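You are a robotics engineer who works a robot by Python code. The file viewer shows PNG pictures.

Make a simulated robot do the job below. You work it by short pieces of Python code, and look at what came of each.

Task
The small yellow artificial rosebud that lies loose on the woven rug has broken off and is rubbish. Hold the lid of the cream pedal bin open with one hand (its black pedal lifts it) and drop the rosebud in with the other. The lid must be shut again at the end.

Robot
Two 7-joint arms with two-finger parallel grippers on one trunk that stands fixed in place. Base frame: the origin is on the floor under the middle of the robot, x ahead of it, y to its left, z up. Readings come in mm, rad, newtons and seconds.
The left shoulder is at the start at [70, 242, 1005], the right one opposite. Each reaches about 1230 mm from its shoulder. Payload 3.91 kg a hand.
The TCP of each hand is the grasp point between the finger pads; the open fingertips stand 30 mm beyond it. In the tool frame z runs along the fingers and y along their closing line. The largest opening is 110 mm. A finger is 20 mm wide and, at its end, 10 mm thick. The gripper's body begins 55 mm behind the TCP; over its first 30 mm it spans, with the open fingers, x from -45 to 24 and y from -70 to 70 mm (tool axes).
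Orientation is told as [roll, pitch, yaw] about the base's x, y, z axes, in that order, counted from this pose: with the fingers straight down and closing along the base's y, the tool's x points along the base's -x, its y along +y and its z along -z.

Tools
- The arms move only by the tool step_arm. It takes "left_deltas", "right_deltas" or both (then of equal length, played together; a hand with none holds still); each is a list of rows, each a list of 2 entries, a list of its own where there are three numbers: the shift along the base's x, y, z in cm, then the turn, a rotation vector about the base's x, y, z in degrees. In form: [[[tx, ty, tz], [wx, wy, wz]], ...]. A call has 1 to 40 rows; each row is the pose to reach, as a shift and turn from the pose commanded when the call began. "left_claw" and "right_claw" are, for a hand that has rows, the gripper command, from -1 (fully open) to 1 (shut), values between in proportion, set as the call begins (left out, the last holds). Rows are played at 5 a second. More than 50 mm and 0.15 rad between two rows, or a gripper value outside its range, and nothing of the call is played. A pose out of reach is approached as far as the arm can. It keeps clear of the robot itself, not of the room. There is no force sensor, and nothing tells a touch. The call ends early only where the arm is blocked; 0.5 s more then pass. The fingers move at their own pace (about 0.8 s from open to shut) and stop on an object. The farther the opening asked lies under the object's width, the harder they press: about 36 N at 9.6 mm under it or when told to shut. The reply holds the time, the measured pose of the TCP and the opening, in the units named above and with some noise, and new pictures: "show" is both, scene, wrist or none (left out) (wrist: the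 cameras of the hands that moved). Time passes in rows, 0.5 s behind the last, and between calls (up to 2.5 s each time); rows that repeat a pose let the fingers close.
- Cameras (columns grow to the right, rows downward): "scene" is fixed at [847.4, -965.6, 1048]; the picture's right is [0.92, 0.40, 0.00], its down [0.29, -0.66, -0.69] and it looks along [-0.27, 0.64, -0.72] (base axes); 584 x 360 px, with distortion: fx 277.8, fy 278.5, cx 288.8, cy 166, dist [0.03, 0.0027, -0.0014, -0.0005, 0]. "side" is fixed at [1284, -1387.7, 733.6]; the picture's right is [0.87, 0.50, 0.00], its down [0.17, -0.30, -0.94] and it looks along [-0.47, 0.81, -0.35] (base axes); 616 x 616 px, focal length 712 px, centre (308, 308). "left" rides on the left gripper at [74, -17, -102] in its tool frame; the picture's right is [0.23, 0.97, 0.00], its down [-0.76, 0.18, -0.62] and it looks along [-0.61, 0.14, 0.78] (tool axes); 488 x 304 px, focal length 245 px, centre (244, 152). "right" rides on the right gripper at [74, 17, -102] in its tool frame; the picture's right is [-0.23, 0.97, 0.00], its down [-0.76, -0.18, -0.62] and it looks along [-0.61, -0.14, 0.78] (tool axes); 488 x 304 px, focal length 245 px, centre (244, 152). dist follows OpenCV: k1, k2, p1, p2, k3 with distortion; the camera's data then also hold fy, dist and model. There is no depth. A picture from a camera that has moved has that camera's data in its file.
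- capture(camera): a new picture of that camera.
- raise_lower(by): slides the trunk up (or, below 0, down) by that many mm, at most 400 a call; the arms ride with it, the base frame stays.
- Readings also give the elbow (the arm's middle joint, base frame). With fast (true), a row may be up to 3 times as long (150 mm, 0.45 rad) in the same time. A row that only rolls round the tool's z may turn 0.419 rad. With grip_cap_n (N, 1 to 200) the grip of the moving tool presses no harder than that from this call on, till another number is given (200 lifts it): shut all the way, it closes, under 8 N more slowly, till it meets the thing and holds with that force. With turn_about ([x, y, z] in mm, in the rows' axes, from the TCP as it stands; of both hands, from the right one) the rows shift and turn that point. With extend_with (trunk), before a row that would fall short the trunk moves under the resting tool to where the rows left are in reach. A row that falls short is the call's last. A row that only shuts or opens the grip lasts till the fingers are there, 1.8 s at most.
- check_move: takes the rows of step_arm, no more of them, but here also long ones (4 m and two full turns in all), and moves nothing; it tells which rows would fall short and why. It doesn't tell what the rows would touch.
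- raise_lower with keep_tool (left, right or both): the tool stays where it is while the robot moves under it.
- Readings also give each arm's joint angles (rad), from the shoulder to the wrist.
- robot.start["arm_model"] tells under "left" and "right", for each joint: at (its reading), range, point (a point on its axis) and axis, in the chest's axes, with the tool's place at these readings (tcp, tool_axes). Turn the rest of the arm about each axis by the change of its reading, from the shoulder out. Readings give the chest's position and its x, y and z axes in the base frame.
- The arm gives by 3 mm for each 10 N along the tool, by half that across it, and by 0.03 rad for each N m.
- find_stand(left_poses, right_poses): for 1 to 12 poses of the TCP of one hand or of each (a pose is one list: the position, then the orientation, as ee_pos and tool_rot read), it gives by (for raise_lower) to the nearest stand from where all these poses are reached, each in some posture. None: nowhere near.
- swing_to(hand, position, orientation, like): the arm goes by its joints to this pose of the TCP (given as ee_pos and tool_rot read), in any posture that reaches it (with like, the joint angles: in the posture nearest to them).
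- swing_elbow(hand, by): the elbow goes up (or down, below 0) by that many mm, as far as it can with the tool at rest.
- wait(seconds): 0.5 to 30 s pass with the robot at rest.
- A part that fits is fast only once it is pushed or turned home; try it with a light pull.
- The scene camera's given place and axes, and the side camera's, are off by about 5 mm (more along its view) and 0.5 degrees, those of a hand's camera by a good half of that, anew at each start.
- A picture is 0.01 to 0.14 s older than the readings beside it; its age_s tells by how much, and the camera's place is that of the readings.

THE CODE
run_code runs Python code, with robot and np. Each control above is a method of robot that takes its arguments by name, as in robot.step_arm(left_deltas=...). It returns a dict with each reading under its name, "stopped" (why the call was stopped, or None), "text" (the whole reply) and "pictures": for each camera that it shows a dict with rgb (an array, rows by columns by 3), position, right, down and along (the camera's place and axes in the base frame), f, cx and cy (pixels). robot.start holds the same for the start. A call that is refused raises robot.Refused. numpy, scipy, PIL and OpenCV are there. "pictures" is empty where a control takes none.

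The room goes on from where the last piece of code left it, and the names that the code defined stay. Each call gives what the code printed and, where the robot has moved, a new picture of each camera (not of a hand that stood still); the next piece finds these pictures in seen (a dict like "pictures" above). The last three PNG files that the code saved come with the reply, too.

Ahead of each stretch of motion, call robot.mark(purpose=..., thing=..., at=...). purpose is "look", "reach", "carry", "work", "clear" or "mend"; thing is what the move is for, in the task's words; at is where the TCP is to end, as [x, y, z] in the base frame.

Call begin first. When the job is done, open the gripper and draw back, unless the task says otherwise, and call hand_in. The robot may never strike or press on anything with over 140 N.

Request:
begin()

```text
The code runs in /workdir/runs/start0.
t: 0.0
left_ee_pos: [886.2, -46.1, 673.6]
left_tool_rot: [0.001, 0.001, 0.0]
left_opening: 110.4
left_joint angles: [0.873, 0.007, -0.611, 1.306, 0.513, -2.016, 0.66]
left_elbow: [504.7, 225.2, 680.7]
right_ee_pos: [428.5, -477.2, 652.6]
right_tool_rot: [0.0, 0.0, 0.0]
right_opening: 109.9
right_joint angles: [-0.103, 1.787, -0.431, 2.391, 1.311, -1.049, 0.853]
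right_elbow: [117.9, -775.2, 1101.6]
trunk travel left (down, up): [-450.0, 490.0]
chest position: [5.2, -2.5, 1005.2]
chest axes: [[1.0, 0.0001, -0.0053], [-0.0001, 1.0, 0.0025], [0.0053, -0.0025, 1.0]]
at 0 s; pictures: scene, right, left, side
```

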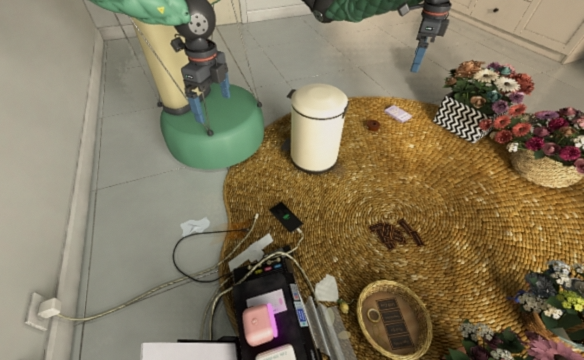

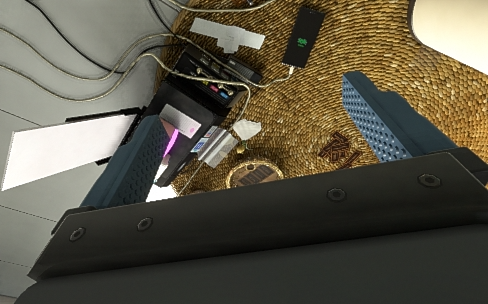

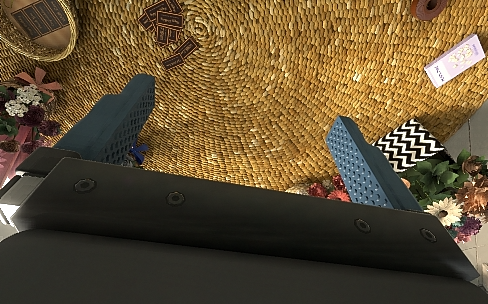

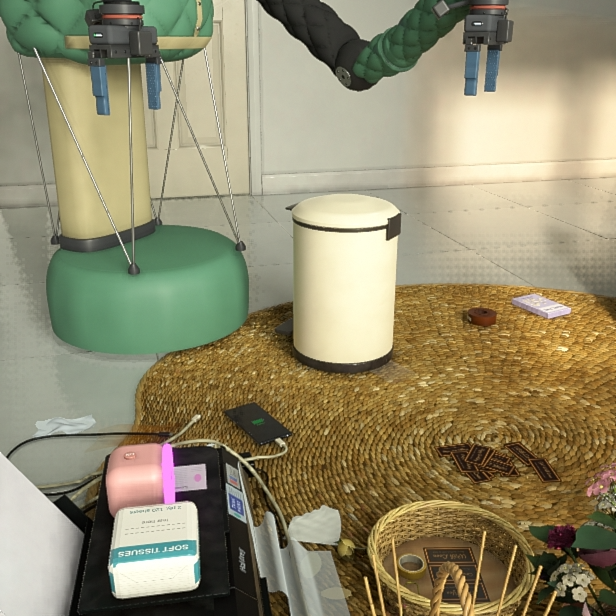

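```python
import numpy as np, cv2
from PIL import Image
S=robot.start
print(S.keys())
for k,v in S['pictures'].items():
    print(k,{a:(b if a!='rgb' else b.shape) for a,b in v.items()})
print(S['arm_model'])
def crop(p,x0,y0,x1,y1,s,name):
    im=Image.fromarray(p['rgb'][y0:y1,x0:x1]).resize(((x1-x0)*s,(y1-y0)*s),Image.BICUBIC); im.save(name)
P=S['pictures']
crop(P['side'],250,170,430,400,5,'a.png')
crop(P['side'],260,470,440,616,6,'b.png')
crop(P['scene'],260,70,420,190,7,'c.png')
```

```text
dict_keys(['stopped', 'text', 't', 'left_ee_pos', 'left_tool_rot', 'left_opening', 'left_joint angles', 'left_elbow', 'right_ee_pos', 'right_tool_rot', 'right_opening', 'right_joint angles', 'right_elbow', 'trunk travel left (down, up)', 'chest position', 'chest axes', 'pictures', 'arm_model'])
scene {'position': array([ 847.4, -965.6, 1048. ]), 'right': array([0.9185, 0.3953, 0.    ]), 'down': array([ 0.2853, -0.6629, -0.6922]), 'along': array([-0.2736,  0.6358, -0.7217]), 'f': 277.8, 'cx': 288.8, 'cy': 166.0, 'fy': 278.5, 'dist': array([ 0.03  ,  0.0027, -0.0014, -0.0005,  0.    ]), 'model': 'radial', 'age_s': 0.048, 'rgb': (360, 584, 3)}
right {'position': array([ 353.6, -461.5,  754.9]), 'right': array([0.2269, 0.9739, 0.0018]), 'down': array([ 0.7621, -0.1787,  0.6223]), 'along': array([ 0.6064, -0.1398, -0.7828]), 'f': 245.2, 'cx': 244.0, 'cy': 152.0, 'age_s': 0.047, 'rgb': (304, 488, 3)}
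left {'position': array([812.4, -63.9, 776.5]), 'right': array([-0.2281,  0.9737,  0.001 ]), 'down': array([0.7627, 0.178 , 0.6218]), 'along': array([ 0.6052,  0.1426, -0.7833]), 'f': 245.2, 'cx': 244.0, 'cy': 152.0, 'age_s': 0.042, 'rgb': (304, 488, 3)}
side {'position': array([ 1284. , -1387.7,   733.6]), 'right': array([0.8675, 0.4975, 0.    ]), 'down': array([ 0.1732, -0.3019, -0.9375]), 'along': array([-0.4664,  0.8132, -0.348 ]), 'f': 711.6, 'cx': 308.0, 'cy': 308.0, 'age_s': 0.029, 'rgb': (616, 616, 3)}
{'left': {'at': [0.87336, 0.00698, -0.61174, 1.30551, 0.51365, -2.0162, 0.65939], 'range': [[-1.15192, 2.96706], [-0.40143, 2.56563], [-2.56563, 2.56563], [0.03491, 2.51327], [-2.86234, 2.86234], [-2.00713, 2.00713], [-3.00197, 3.00197]], 'point': [[64.7, 158.4, 0.4], [64.7, 245.0, 0.1], [189.6, 245.9, -103.4], [500.5, 226.7, -321.6], [636.3, 144.4, -280.4], [876.9, -42.7, -131.1], [877.5, -42.9, -186.1]], 'axis': [[0.0, -1.0, 0.0025], [0.6382, 0.0019, 0.7699], [-0.7699, -0.0054, 0.6382], [-0.3621, -0.8198, -0.4437], [-0.709, 0.5512, -0.4398], [-0.6127, -0.7903, -0.0028], [-0.0096, 0.0039, 0.9999]], 'slides': [False, False, False, False, False, False, False], 'tcp': [878.8, -43.5, -321.0], 'tool_axes': [[-1.0, 0.0001, -0.0096], [0.0001, 1.0, -0.0039], [0.0096, -0.0039, -0.9999]]}, 'right': {'at': [-0.10297, 1.78774, -0.43075, 2.39075, 1.31039, -1.04947, 0.85329], 'range': [[-1.15192, 2.96706], [-0.40143, 2.56563], [-2.56563, 2.56563], [0.03491, 2.51327], [-2.86234, 2.86234], [-2.00713, 2.00713], [-3.00197, 3.00197]], 'point': [[64.7, -153.3, 1.2], [64.7, -240.0, 1.4], [68.1, -398.3, 36.5], [108.1, -771.2, 100.2], [223.9, -694.3, 13.1], [418.9, -473.2, -155.1], [419.4, -473.4, -210.1]], 'axis': [[0.0, -1.0, 0.0025], [-0.9952, 0.0003, 0.0976], [0.021, -0.976, 0.2167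], [0.5022, 0.1977, 0.8419], [0.5745, 0.6514, -0.4956], [0.7539, -0.6569, 0.0104], [0.0096, -0.0048, -0.9999]], 'slides': [False, False, False, False, False, False, False], 'tcp': [420.7, -474.1, -345.1], 'tool_axes': [[-1.0, -0.0007, -0.0096], [-0.0006, 1.0, -0.0048], [0.0096, -0.0048, -0.9999]]}}
at 0 s; pictures: a.png, b.png, c.png
```

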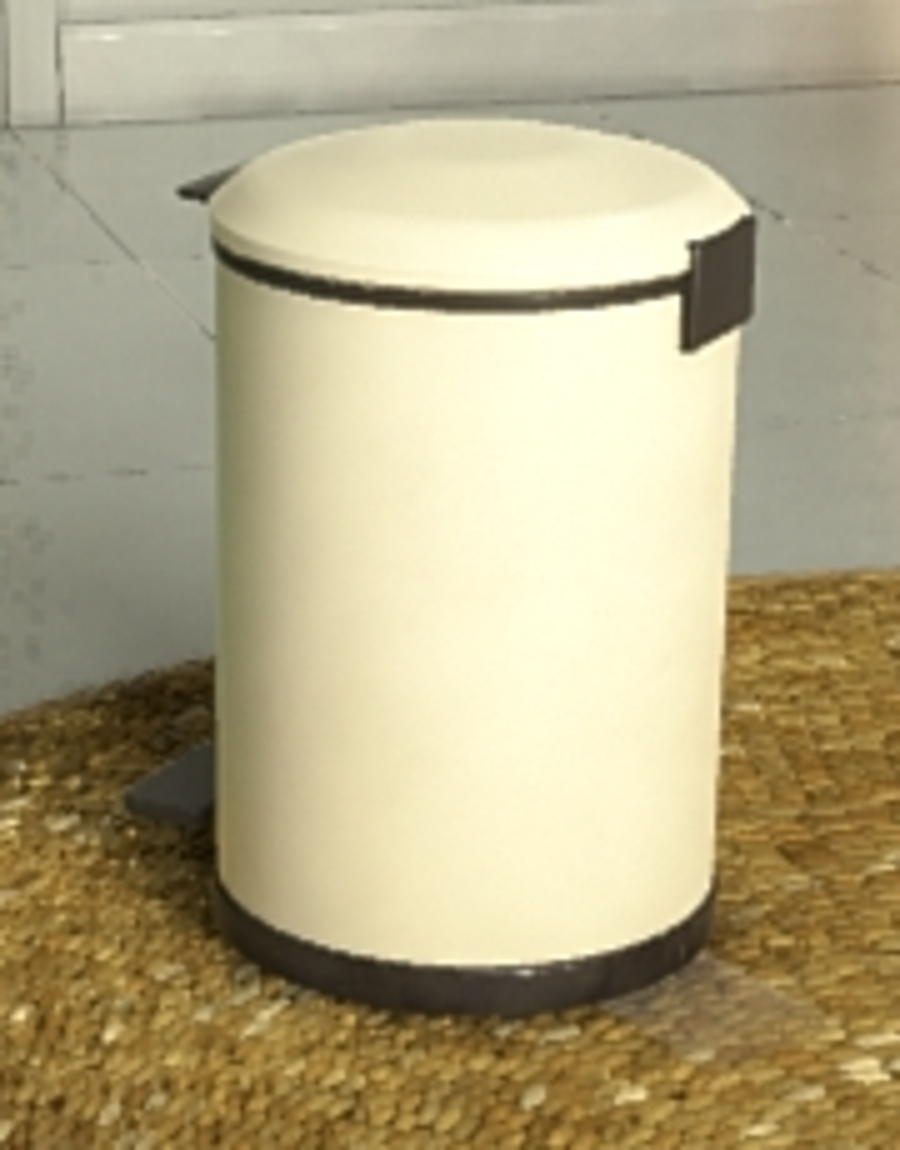

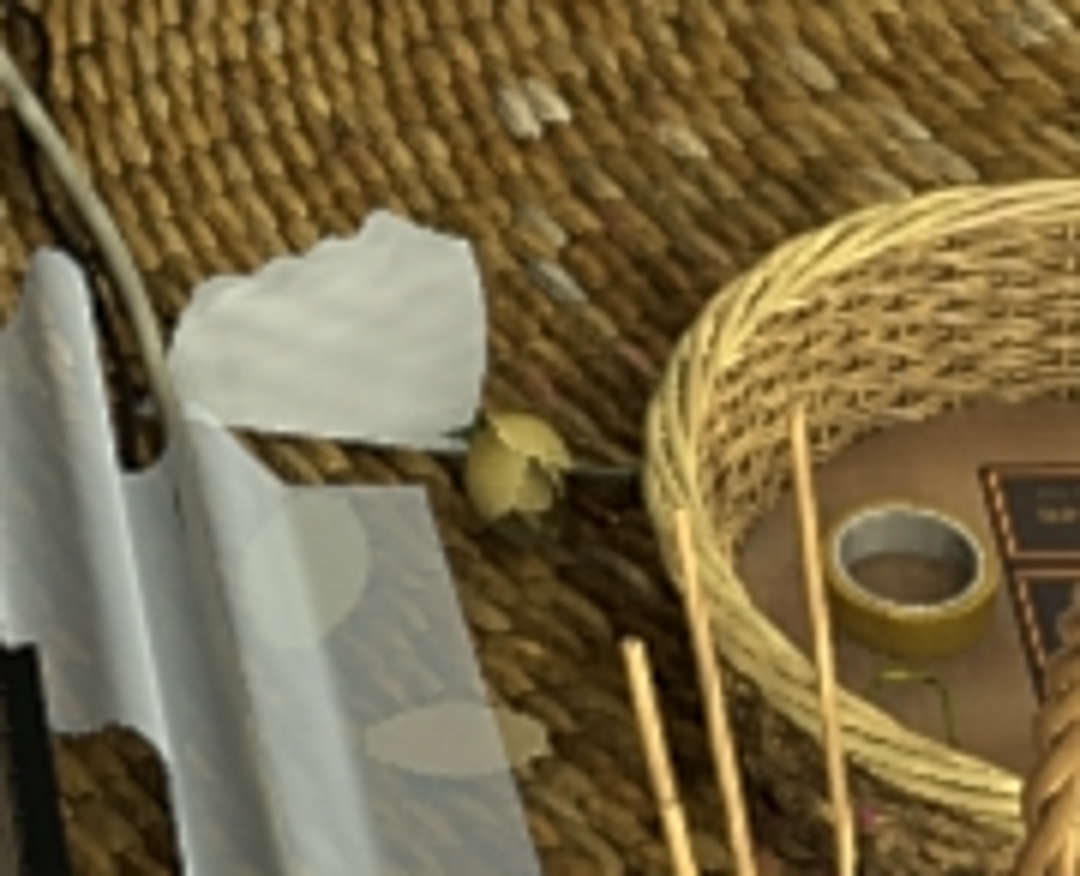

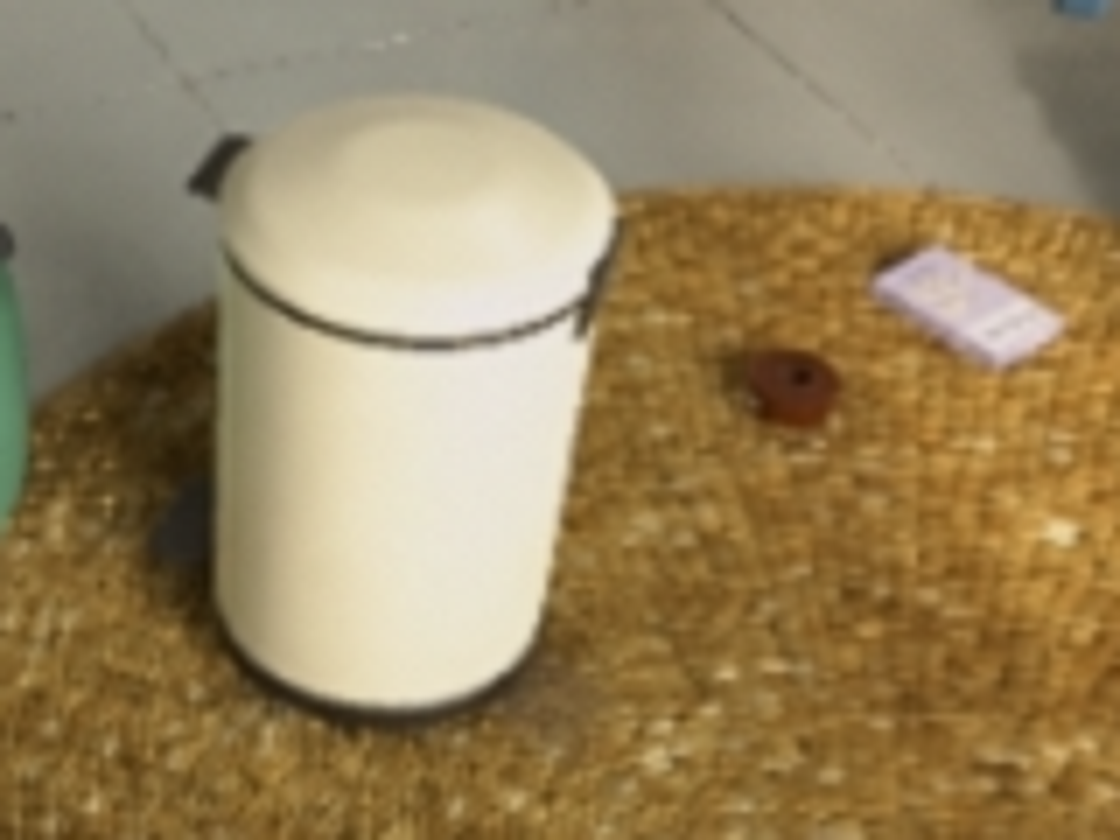

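```python
def ray(p,u,v):
    fy=p.get('fy',p['f'])
    if 'dist' in p and p['dist'] is not None:
        K=np.array([[p['f'],0,p['cx']],[0,fy,p['cy']],[0,0,1.]])
        x,y=cv2.undistortPoints(np.array([[[u,v]]],float),K,np.array(p['dist'],float))[0,0]
    else:
        x=(u-p['cx'])/p['f']; y=(v-p['cy'])/fy
    d=np.array(p['along'])+x*np.array(p['right'])+y*np.array(p['down'])
    return np.array(p['position'],float), d/np.linalg.norm(d)
def onz(p,u,v,z):
    o,d=ray(p,u,v); return o+d*(z-o[2])/d[2]
def proj(p,X):
    X=np.atleast_2d(X)-np.array(p['position'])
    z=X@p['along']; x=X@p['right']/z; y=X@p['down']/z
    if 'dist' in p and p['dist'] is not None:
        k1,k2,p1,p2,k3=p['dist']; r2=x*x+y*y; g=1+k1*r2+k2*r2**2+k3*r2**3
        x,y=x*g+2*p1*x*y+p2*(r2+2*x*x), y*g+p1*(r2+2*y*y)+2*p2*x*y
    return np.stack([p['cx']+p['f']*x,p['cy']+p.get('fy',p['f'])*y],1)
def tri(obs):
    A=np.zeros((3,3));b=np.zeros(3);rs=[]
    for p,u,v in obs:
        o,d=ray(p,u,v);M=np.eye(3)-np.outer(d,d);A+=M;b+=M@o;rs.append((o,M))
    X=np.linalg.solve(A,b)
    return X,[round(float(np.linalg.norm(M@(X-o))),1) for o,M in rs]
np.set_printoptions(precision=1,suppress=True)
crop(P['scene'],300,260,400,350,10,'a.png')
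crop(P['right'],200,100,300,190,10,'b.png')
crop(P['right'],380,0,488,90,8,'c.png')
sd=P['side'];sc=P['scene']
print('bud',onz(sd,260+517/6-.5,470+465/6-.5,15),onz(sc,344,307,15), onz(P['right'],241,149,15))
print(tri([(sd,260+517/6-.5,470+465/6-.5),(sc,344,307),(P['right'],241,149)]))
print('tab corner',tri([(sd,250+178/5-.5,170+192/5-.5),(sc,260+190/7-.5,70+188/7-.5)]))
print('pedal corner',tri([(sd,250+127/5-.5,170+800/5-.5),(sc,260+150/7-.5,70+548/7-.5)]))
print('hinge corner',tri([(sd,250+686/5-.5,170+350/5-.5),(sc,260+580/7-.5,70+338/7-.5)]))
```

```text
bud [ 891.2 -587.5   15. ] [ 896.8 -598.3   15. ] [ 909.9 -601.5   15. ]
(array([ 898. , -600.9,   27.5]), [0.4, 2.5, 2.8])
tab corner (array([414.2,  18.9, 371.2]), [0.8, 0.8])
pedal corner (array([382.3,  13.7,  57.5]), [1.5, 1.5])
hinge corner (array([673.3,  25. , 327.1]), [1.3, 1.3])
at 0 s; pictures: a.png, b.png, c.png
```

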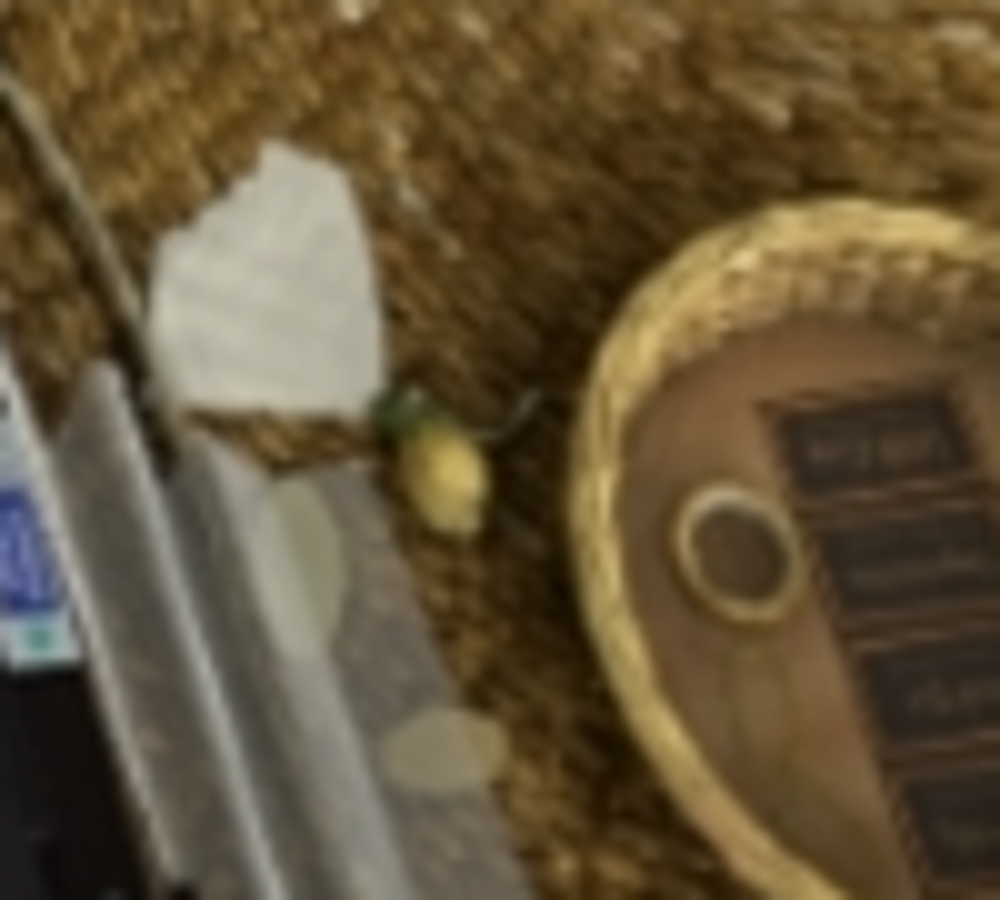

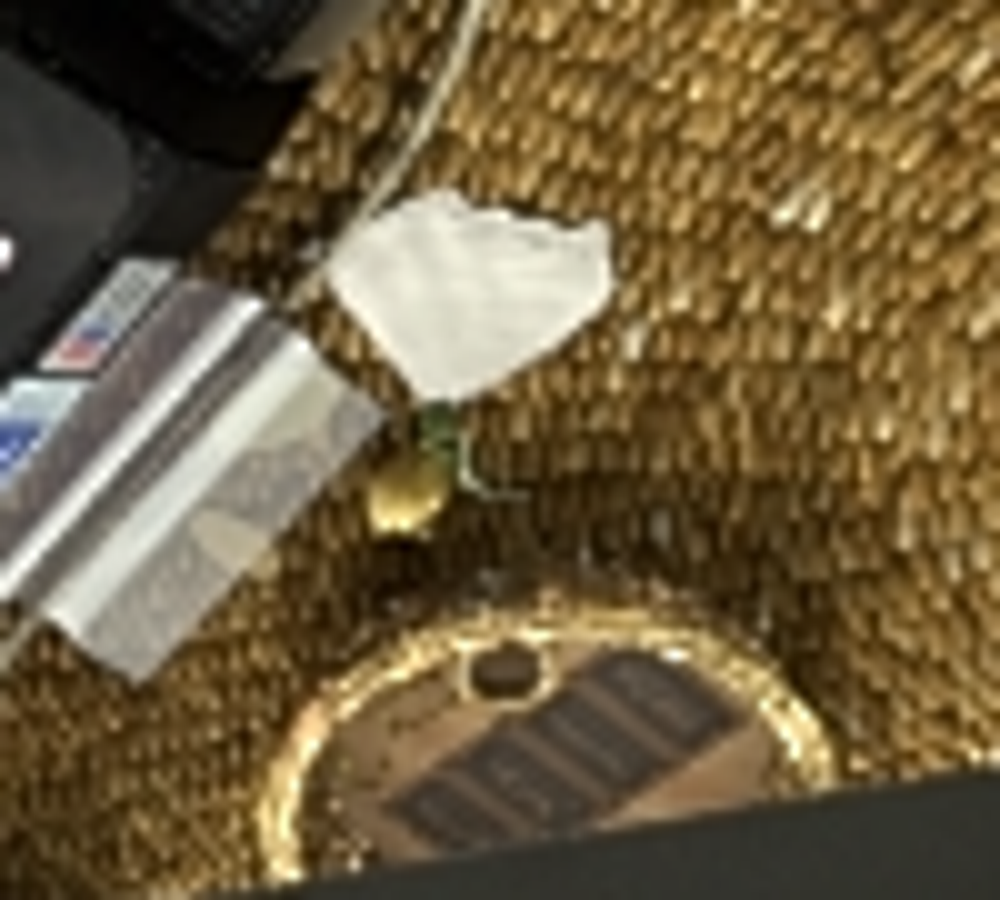

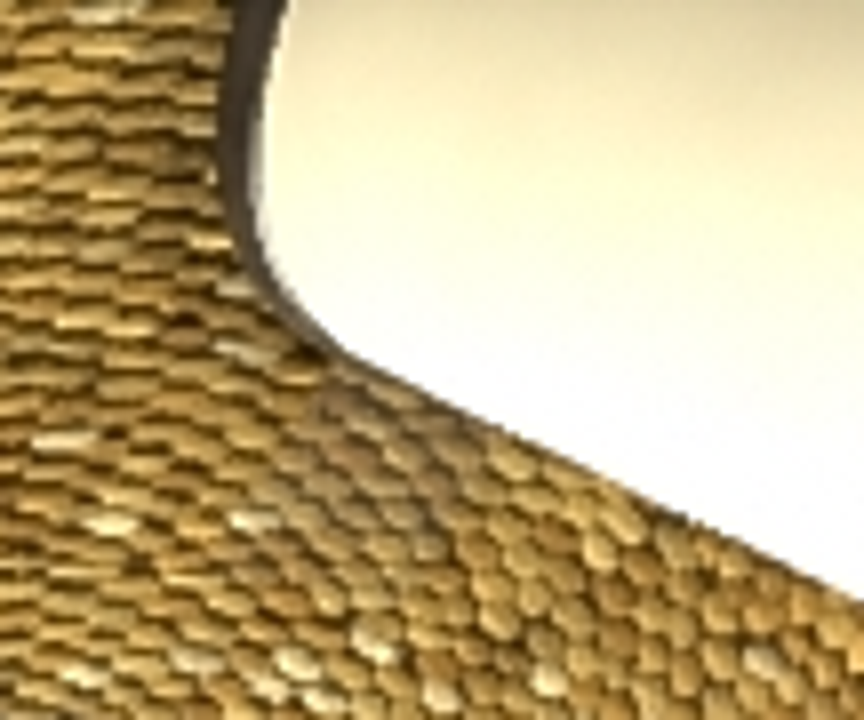

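```python
def avg(cam,n=6):
    ims=[]
    for i in range(n):
        r=robot.capture(camera=cam); p=r['pictures'][cam]; ims.append(p['rgb'].astype(float))
    p=dict(p); p['rgb']=np.clip(np.mean(ims,0),0,255).astype(np.uint8); return p
A={c:avg(c) for c in ['scene','side','right','left']}
sd=A['side'];sc=A['scene']
from scipy.optimize import least_squares
def f5(x,y): return (250+x/5-.5,170+y/5-.5)
def f7(x,y): return (260+x/7-.5,70+y/7-.5)
# rim ring (black) and the bottom edge
rim_sd=[f5(*q) for q in [(222,255),(260,277),(330,296),(420,305),(500,305),(580,300),(660,288)]]
rim_sc=[f7(*q) for q in [(232,262),(270,300),(330,330),(420,346),(490,340),(560,315)]]
bot_sd=[f5(*q) for q in [(222,925),(270,972),(350,1002),(480,1016),(600,1002),(680,968),(710,925)]]
bot_sc=[f7(*q) for q in [(235,660),(290,703),(390,724),(470,708),(525,670)]]
def res(x):
    cx,cy,r,zr,zb,rb=x; out=[]
    for p,pts,z,R in [(sd,rim_sd,zr,r),(sc,rim_sc,zr,r),(sd,bot_sd,zb,rb),(sc,bot_sc,zb,rb)]:
        t=np.linspace(0,2*np.pi,2000)
        C=proj(p,np.stack([cx+R*np.cos(t),cy+R*np.sin(t),z+0*t],1))
        for q in pts: out.append(np.min(np.linalg.norm(C-q,axis=1)))
    return out
s=least_squares(res,[550,50,120,360,10,120],diff_step=1e-3);print(s.x,np.round(s.fun,1))
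def overlay(p,pts,x0,y0,x1,y1,s,name,gamma=1.0):
    im=cv2.resize(p['rgb'][y0:y1,x0:x1],None,fx=s,fy=s,interpolation=cv2.INTER_CUBIC)
    im=(255*(im/255.)**gamma).astype(np.uint8).copy()
    for X in pts:
        for u,v in proj(p,X): cv2.circle(im,(int((u+.5-x0)*s),int((v+.5-y0)*s)),1,(255,0,0),-1)
    Image.fromarray(im).save(name)
cx,cy,r,zr,zb,rb=s.x
t=np.linspace(0,2*np.pi,90)
C=[np.stack([cx+R*np.cos(t),cy+R*np.sin(t),z+0*t],1) for R,z in [(r,zr),(rb,zb)]]
overlay(sd,C,250,170,430,400,5,'a.png')
overlay(sc,C,260,70,380,190,8,'b.png')
overlay(sd,[],262,300,312,350,16,'c.png',0.6)
```

```text
[552.7  58.4 123.7 356.6  17.8 121. ] [0.8 0.1 0.5 0.4 0.1 0.3 0.5 0.2 0.2 0.4 0.5 0.3 0.1 0.  0.1 0.1 0.1 0.2
 0.2 0.2 0.5 0.1 0.6 0.7 0.3]
at 0 s; pictures: a.png, b.png, c.png
```

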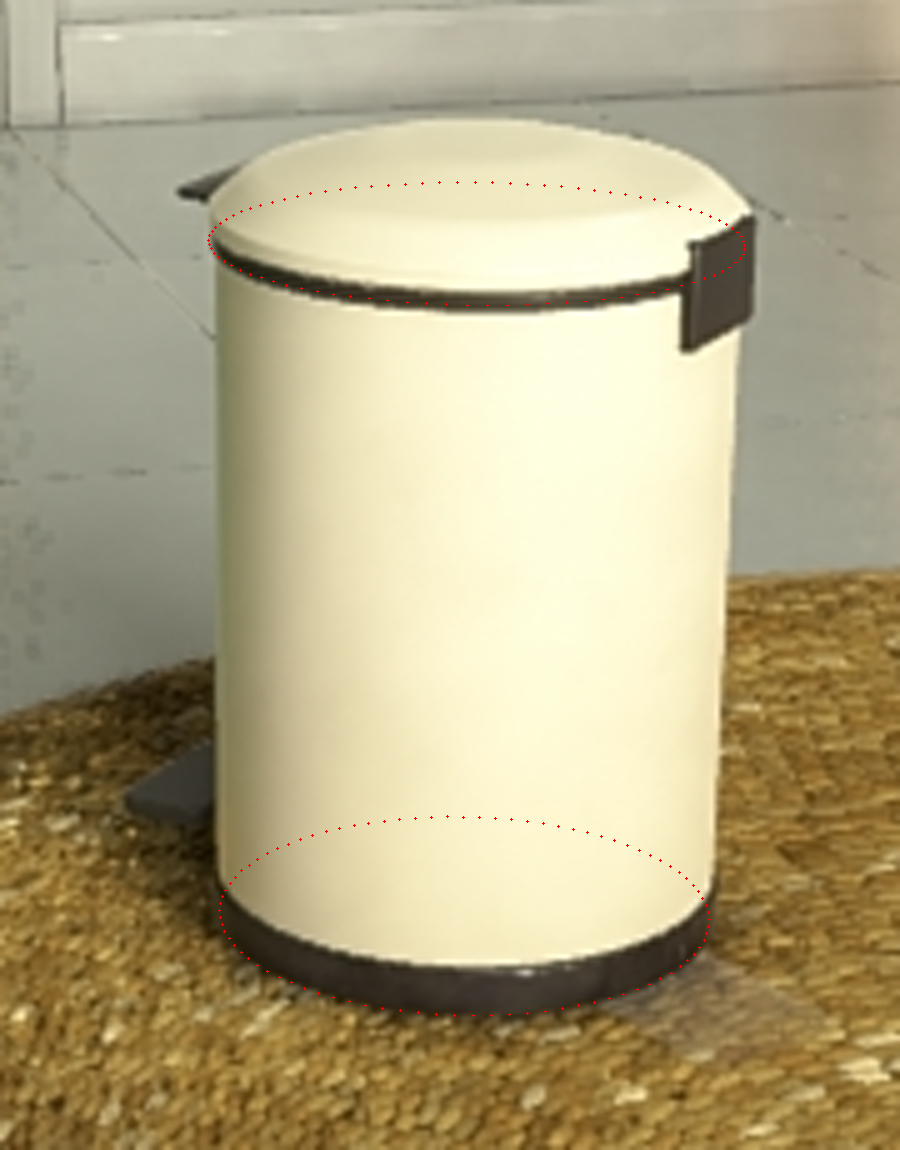

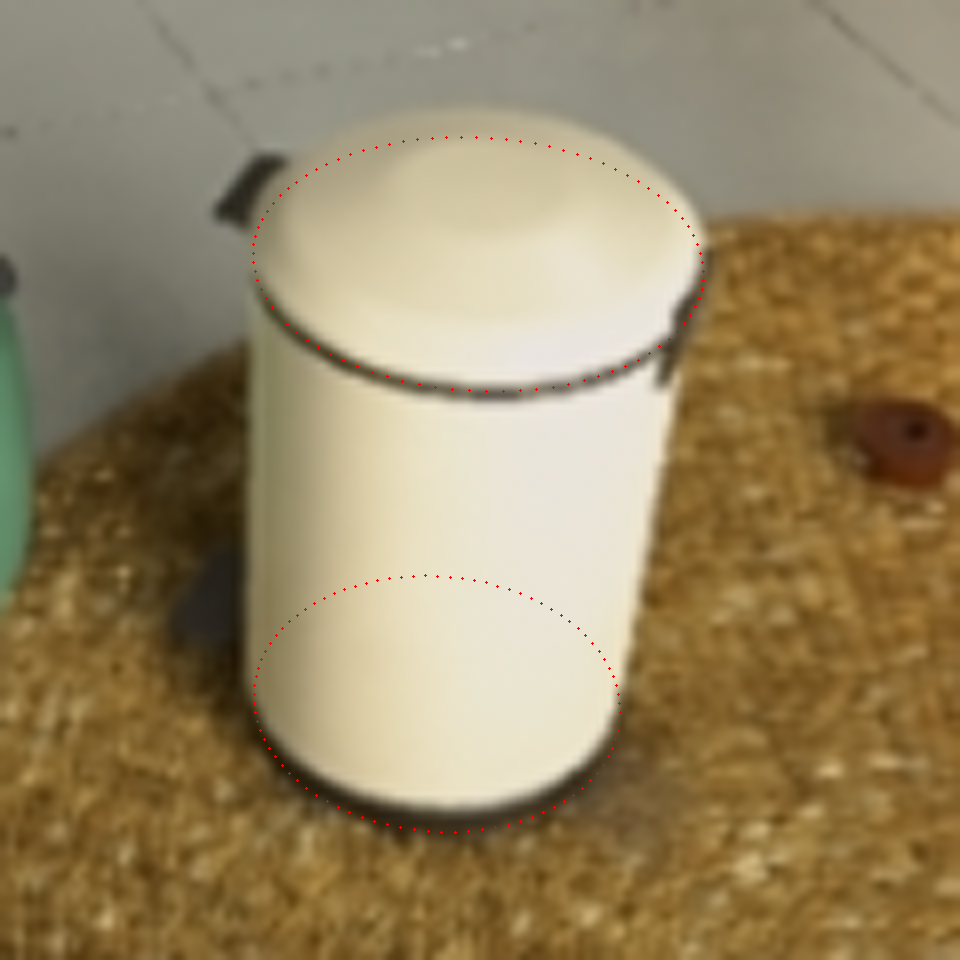

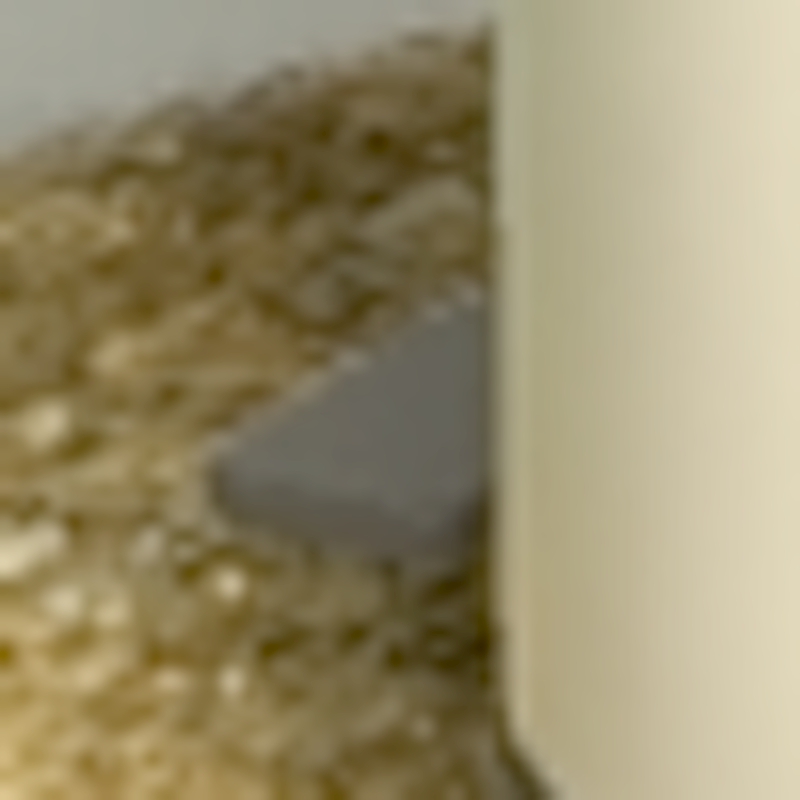

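```python
overlay(sd,[],0,0,320,380,3,'a.png',0.9)
overlay(sc,[],130,0,360,190,5,'b.png',0.8)
overlay(sd,[],0,380,616,616,2,'c.png',0.8)
def f8(x,y): return (260+x/8-.5,70+y/8-.5)
def f16(x,y): return (262+x/16-.5,300+y/16-.5)
print('tab far',onz(sc,*f8(262,155),373),'tab near',onz(sc,*f8(215,212),373))
print('hinge top near/far',onz(sd,*f5(695,243),378),onz(sd,*f5(754,217),378), 'bottom',onz(sd,*f5(688,351),327),onz(sd,*f5(752,318),327))
for z in (50,58):
  print('pedal sd',[onz(sd,*f16(*q),z) for q in [(212,462),(470,295),(440,520)]])
  print('pedal sc',[onz(sc,*f8(*q),z) for q in [(170,622),(225,545),(220,645)]])
```

```text
tab far [413.7  82.1 373. ] tab near [412.7  17.5 373. ]
hinge top near/far [679.6  18.2 378. ] [682.   78.2 378. ] bottom [674.8  26.6 327. ] [676.4  95.1 327. ]
pedal sd [array([368.5,  37.2,  50. ]), array([366.1, 121.2,  50. ]), array([412.9,  34.4,  50. ])]
pedal sc [array([375.2,  23.3,  50. ]), array([377.7, 109.6,  50. ]), array([414.7,  16. ,  50. ])]
pedal sd [array([379.3,  20.5,  58. ]), array([376.8, 103.5,  58. ]), array([423.1,  17.8,  58. ])]
pedal sc [array([379. ,  15.4,  58. ]), array([381.4, 101. ,  58. ]), array([418.2,   8.1,  58. ])]
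at 0 s; pictures: a.png, b.png, c.png
```

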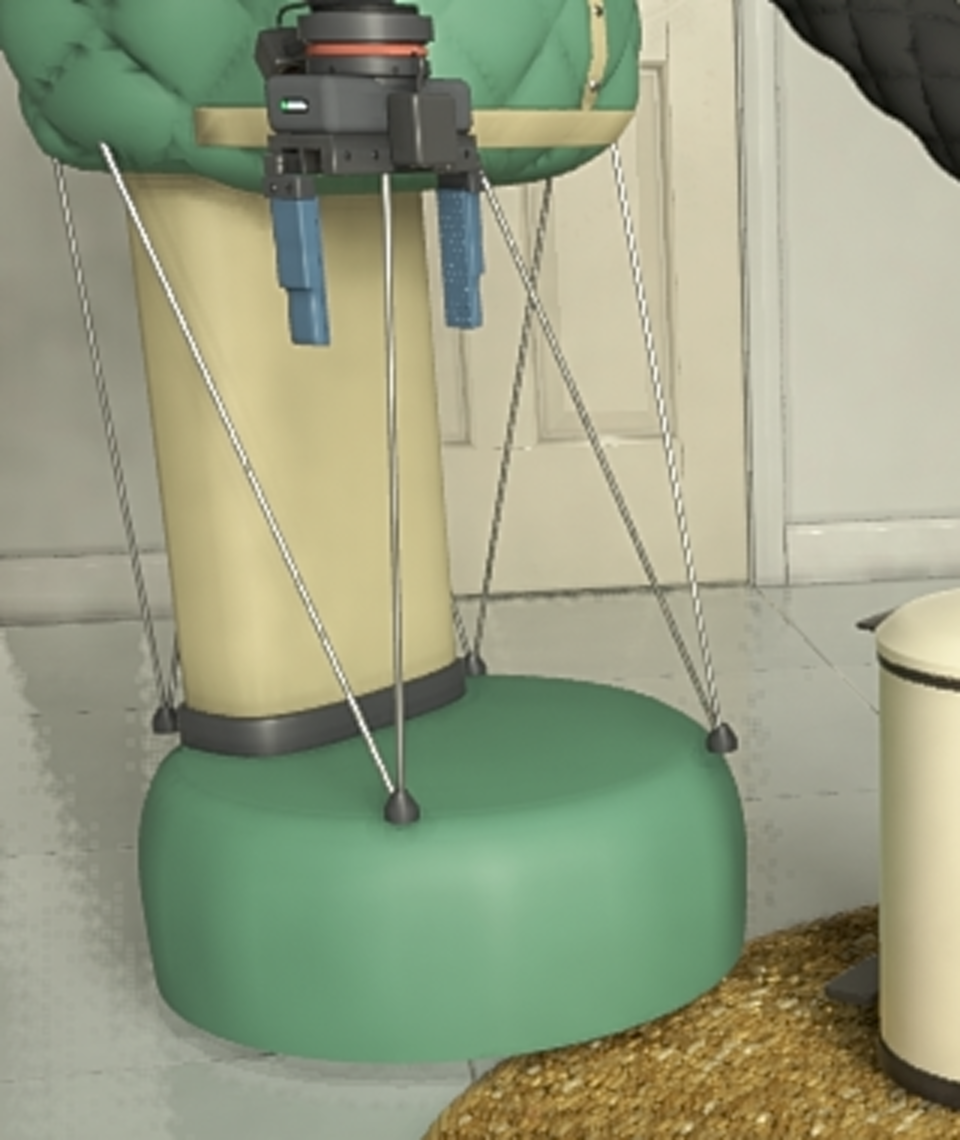

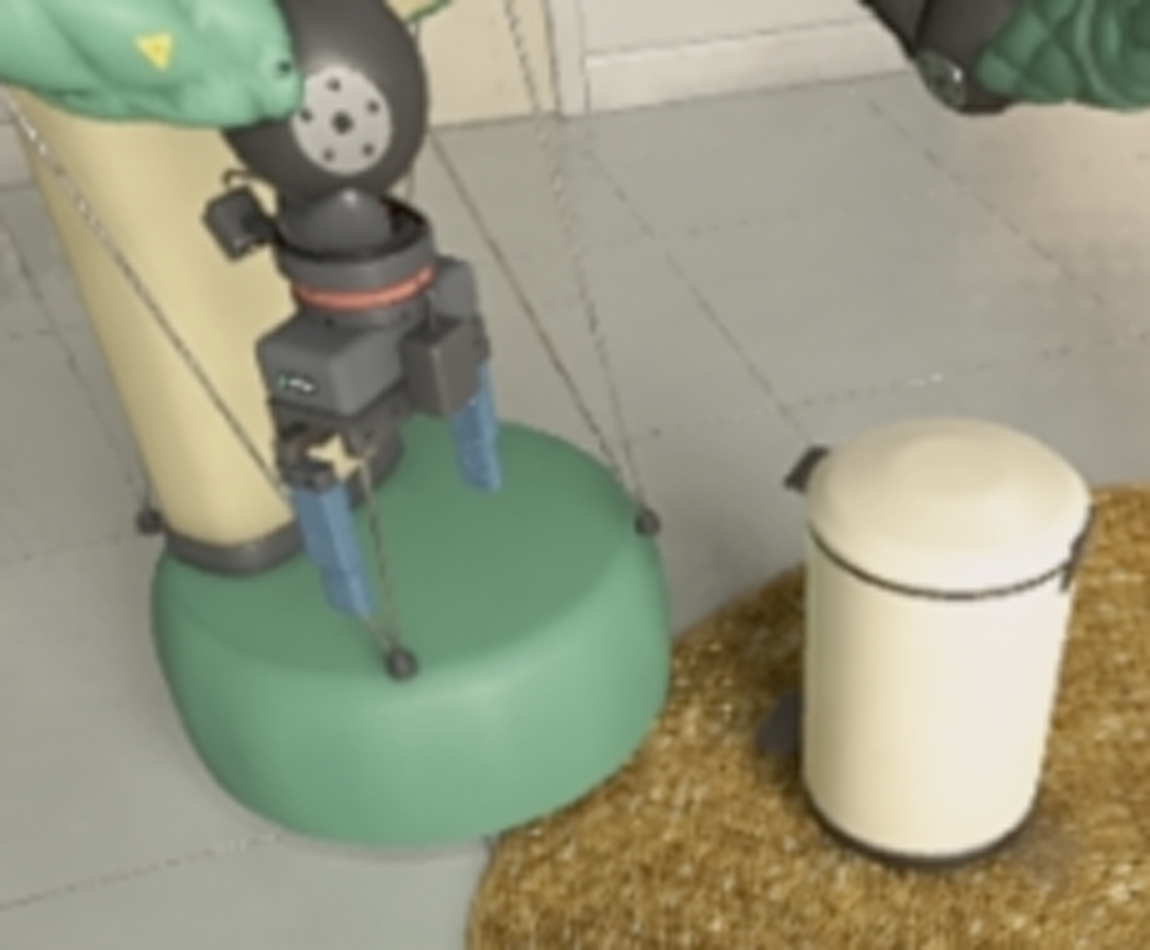

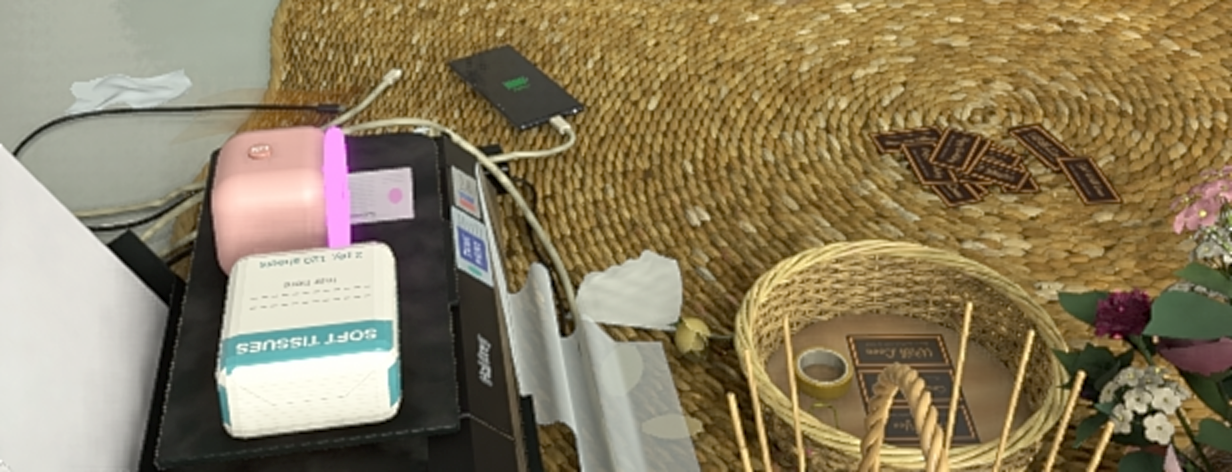

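```python
a=lambda x,y:(x/3-.5,y/3-.5); b=lambda x,y:(130+x/5-.5,y/5-.5); c=lambda x,y:(x/2-.5,380+y/2-.5)
print('anchor FR',tri([(sd,*a(401,808)),(sc,*b(401,663))]))
print('anchor FL',tri([(sd,*a(721,740)),(sc,*b(647,522))]))
print('anchor BR',tri([(sd,*a(165,718)),(sc,*b(149,519))]))
# foot outline
t=np.linspace(0,2*np.pi,120)
C=[np.stack([R*np.cos(t),R*np.sin(t),z+0*t],1) for R,z in [(260,30),(270,150),(250,220)]]
overlay(sd,C,0,180,320,380,4,'a.png',0.9)
overlay(sc,[],200,230,584,360,4,'b.png',0.7)
overlay(A['right'],[],0,0,400,220,4,'c.png',0.7)
```

```text
anchor FR (array([ 121.4, -194.2,  233.6]), [0.3, 0.3])
anchor FL (array([222.5,  99.2, 232.6]), [1.1, 1.1])
anchor BR (array([-235.7, -111.1,  240.8]), [0.3, 0.3])
at 0 s; pictures: a.png, b.png, c.png
```

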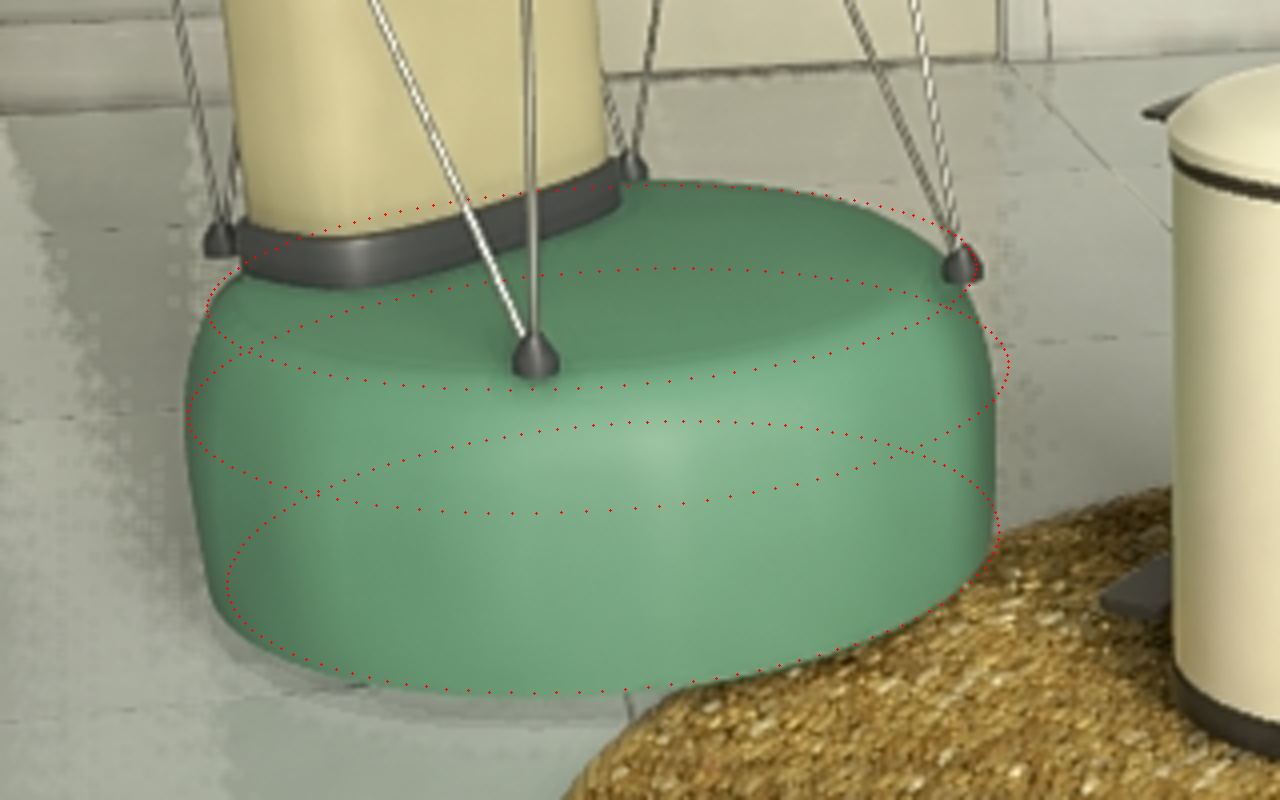

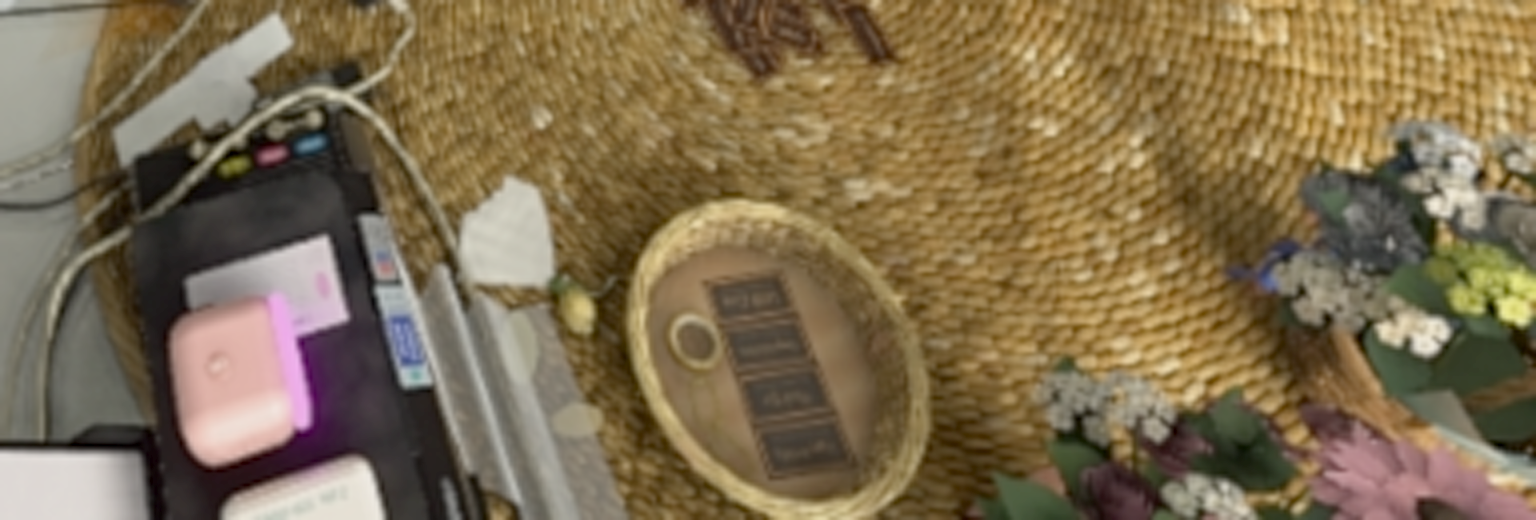

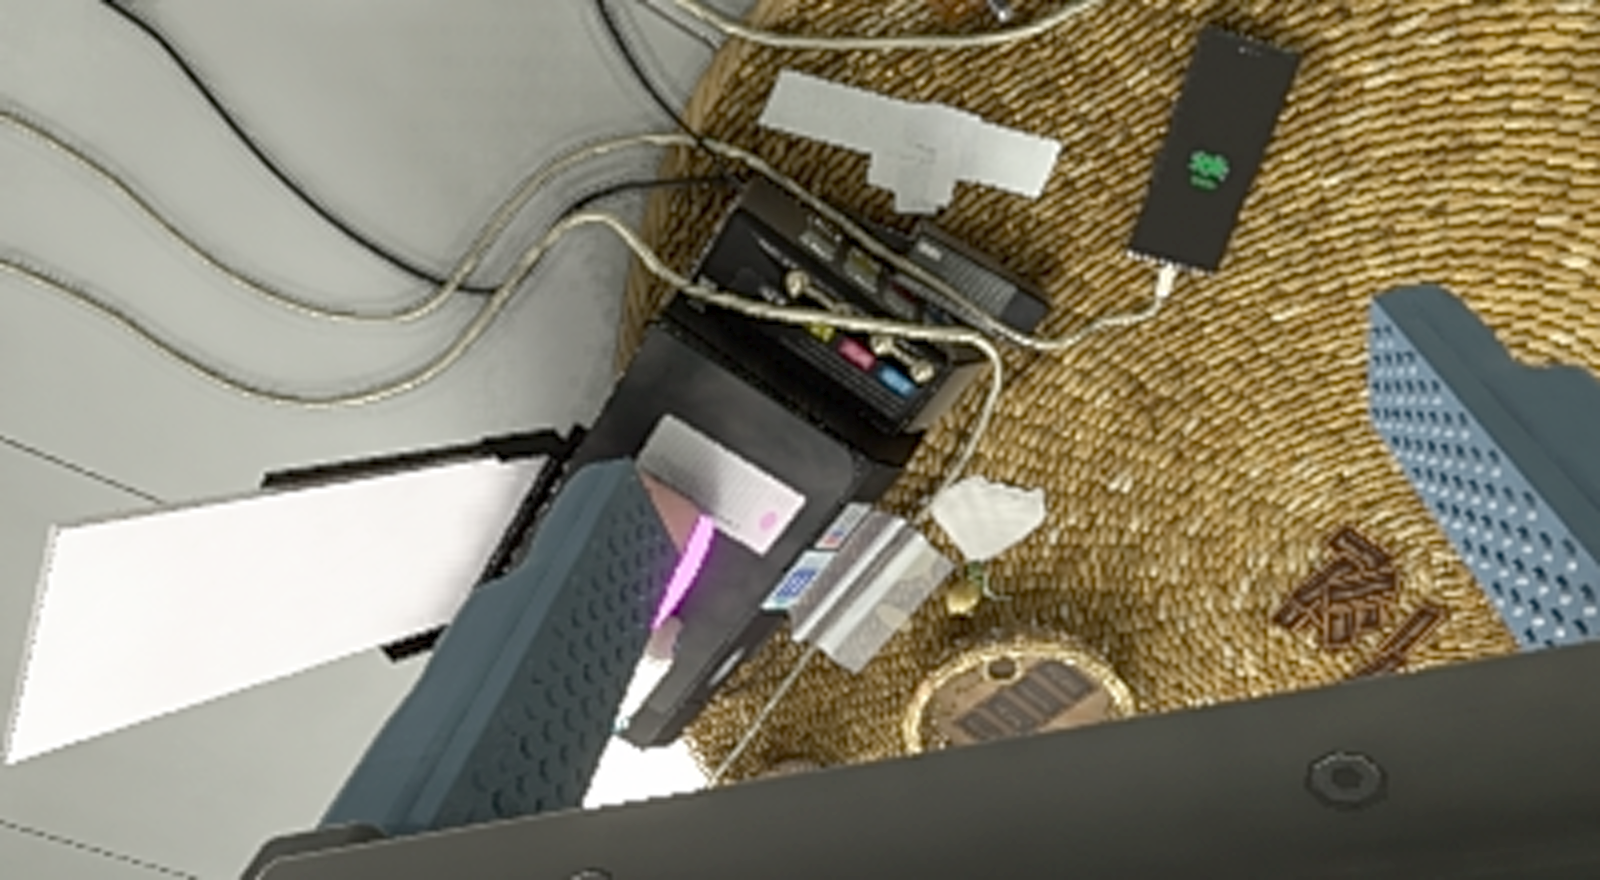

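```python
rc=A['right']
s4=lambda x,y:(200+x/4-.5,230+y/4-.5); r4=lambda x,y:(x/4-.5,y/4-.5)
print('label corner A',tri([(sc,*s4(330,235)),(rc,*r4(806,497)),(sd,*c(411,168))]))
print('label corner B',tri([(sc,*s4(347,320)),(rc,*r4(765,555)),(sd,*c(414,217))]))
print('blue sticker far',tri([(sc,*s4(432,385)),(rc,*r4(785,610)),(sd,*c(492,280))]))
print('pink light',tri([(sc,*s4(277,295)),(rc,*r4(706,518)),(sd,*c(334,128))]))
print('tape roll',tri([(sc,*s4(696,340)),(rc,*r4(1001,667)),(sd,*c(822,365))]))
print('tissue corner',tri([(sc,*s4(550,283)),(rc,*r4(972,560)),(sd,*c(678,330))]))
print('plastic corner',tri([(sc,*s4(545,305)),(rc,*r4(953,564)),(sd,*c(662,343))]))
print('phone corner',tri([(rc,*r4(1128,254)),(sd,*c(520,130))]))
print('phone corner',tri([(rc,*r4(1302,54)),(sd,*c(508,44))]))
# basket rim
rim={'sd':[c(*q) for q in [(740,320),(765,275),(830,250),(900,245),(980,265),(1045,315),(1066,380),(1040,435),(800,435),(755,385)]],
     'sc':[s4(*q) for q in [(636,300),(660,235),(720,207),(790,220),(870,275),(918,370),(915,450),(860,505),(740,495),(665,410)]]}
def ell(x,t):
    cx,cy,ra,rb,th,z=x
    return np.stack([cx+ra*np.cos(t)*np.cos(th)-rb*np.sin(t)*np.sin(th),cy+ra*np.cos(t)*np.sin(th)+rb*np.sin(t)*np.cos(th),z+0*t],1)
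def res2(x):
    E=ell(x,np.linspace(0,2*np.pi,3000));out=[]
    for p,k in [(sd,'sd'),(sc,'sc')]:
        Q=proj(p,E)
        out+=[np.min(np.linalg.norm(Q-q,axis=1)) for q in rim[k]]
    return out
s2=least_squares(res2,[1020,-600,120,110,-0.8,80],diff_step=1e-3);print(s2.x,s2.x[4],np.round(s2.fun,1))
BASK=s2.x
def ortho(p,z,x0,x1,y0,y1,s):
    xs=np.arange(x1,x0,-1/s);ys=np.arange(y1,y0,-1/s)
    X,Y=np.meshgrid(xs,ys,indexing='ij')
    uv=proj(p,np.stack([X.ravel(),Y.ravel(),np.full(X.size,z)],1)).reshape(*X.shape,2).astype(np.float32)
    return cv2.remap(p['rgb'],uv[...,0],uv[...,1],cv2.INTER_CUBIC)
ims=[ortho(p,25,780,1020,-720,-480,2) for p in (sc,sd,rc)]
Image.fromarray(np.hstack(ims)).save('a.png')
```

```text
label corner A (array([ 695.4, -669. ,  145. ]), [1.1, 0.5, 1.1])
label corner B (array([ 735. , -718. ,  145.1]), [2.5, 2.9, 0.4])
blue sticker far (array([ 806.4, -728.6,  124.5]), [1.2, 0.5, 1.3])
pink light (array([ 676.8, -729.5,  194.1]), [12.6, 8.6, 10.2])
tape roll (array([ 993.6, -585.1,   27.2]), [1.0, 0.7, 1.7])
tissue corner (array([ 872.2, -584.5,    9.7]), [3.5, 2.1, 4.7])
plastic corner (array([ 871.4, -603.9,   10.9]), [1.7, 0.8, 2.2])
phone corner (array([ 618.1, -408.8,   18.9]), [1.9, 1.9])
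phone corner (array([ 514.6, -278.7,   22.9]), [0.2, 0.2])
[1047.2 -575.5  114.   114.2   -0.7   61.7] -0.7165258427195897 [1.  1.3 0.1 1.4 2.4 1.3 0.5 1.6 3.  0.8 0.8 0.1 1.3 2.5 2.1 2.  1.4 1.5
 0.1 1.6]
at 0 s; pictures: a.png
```

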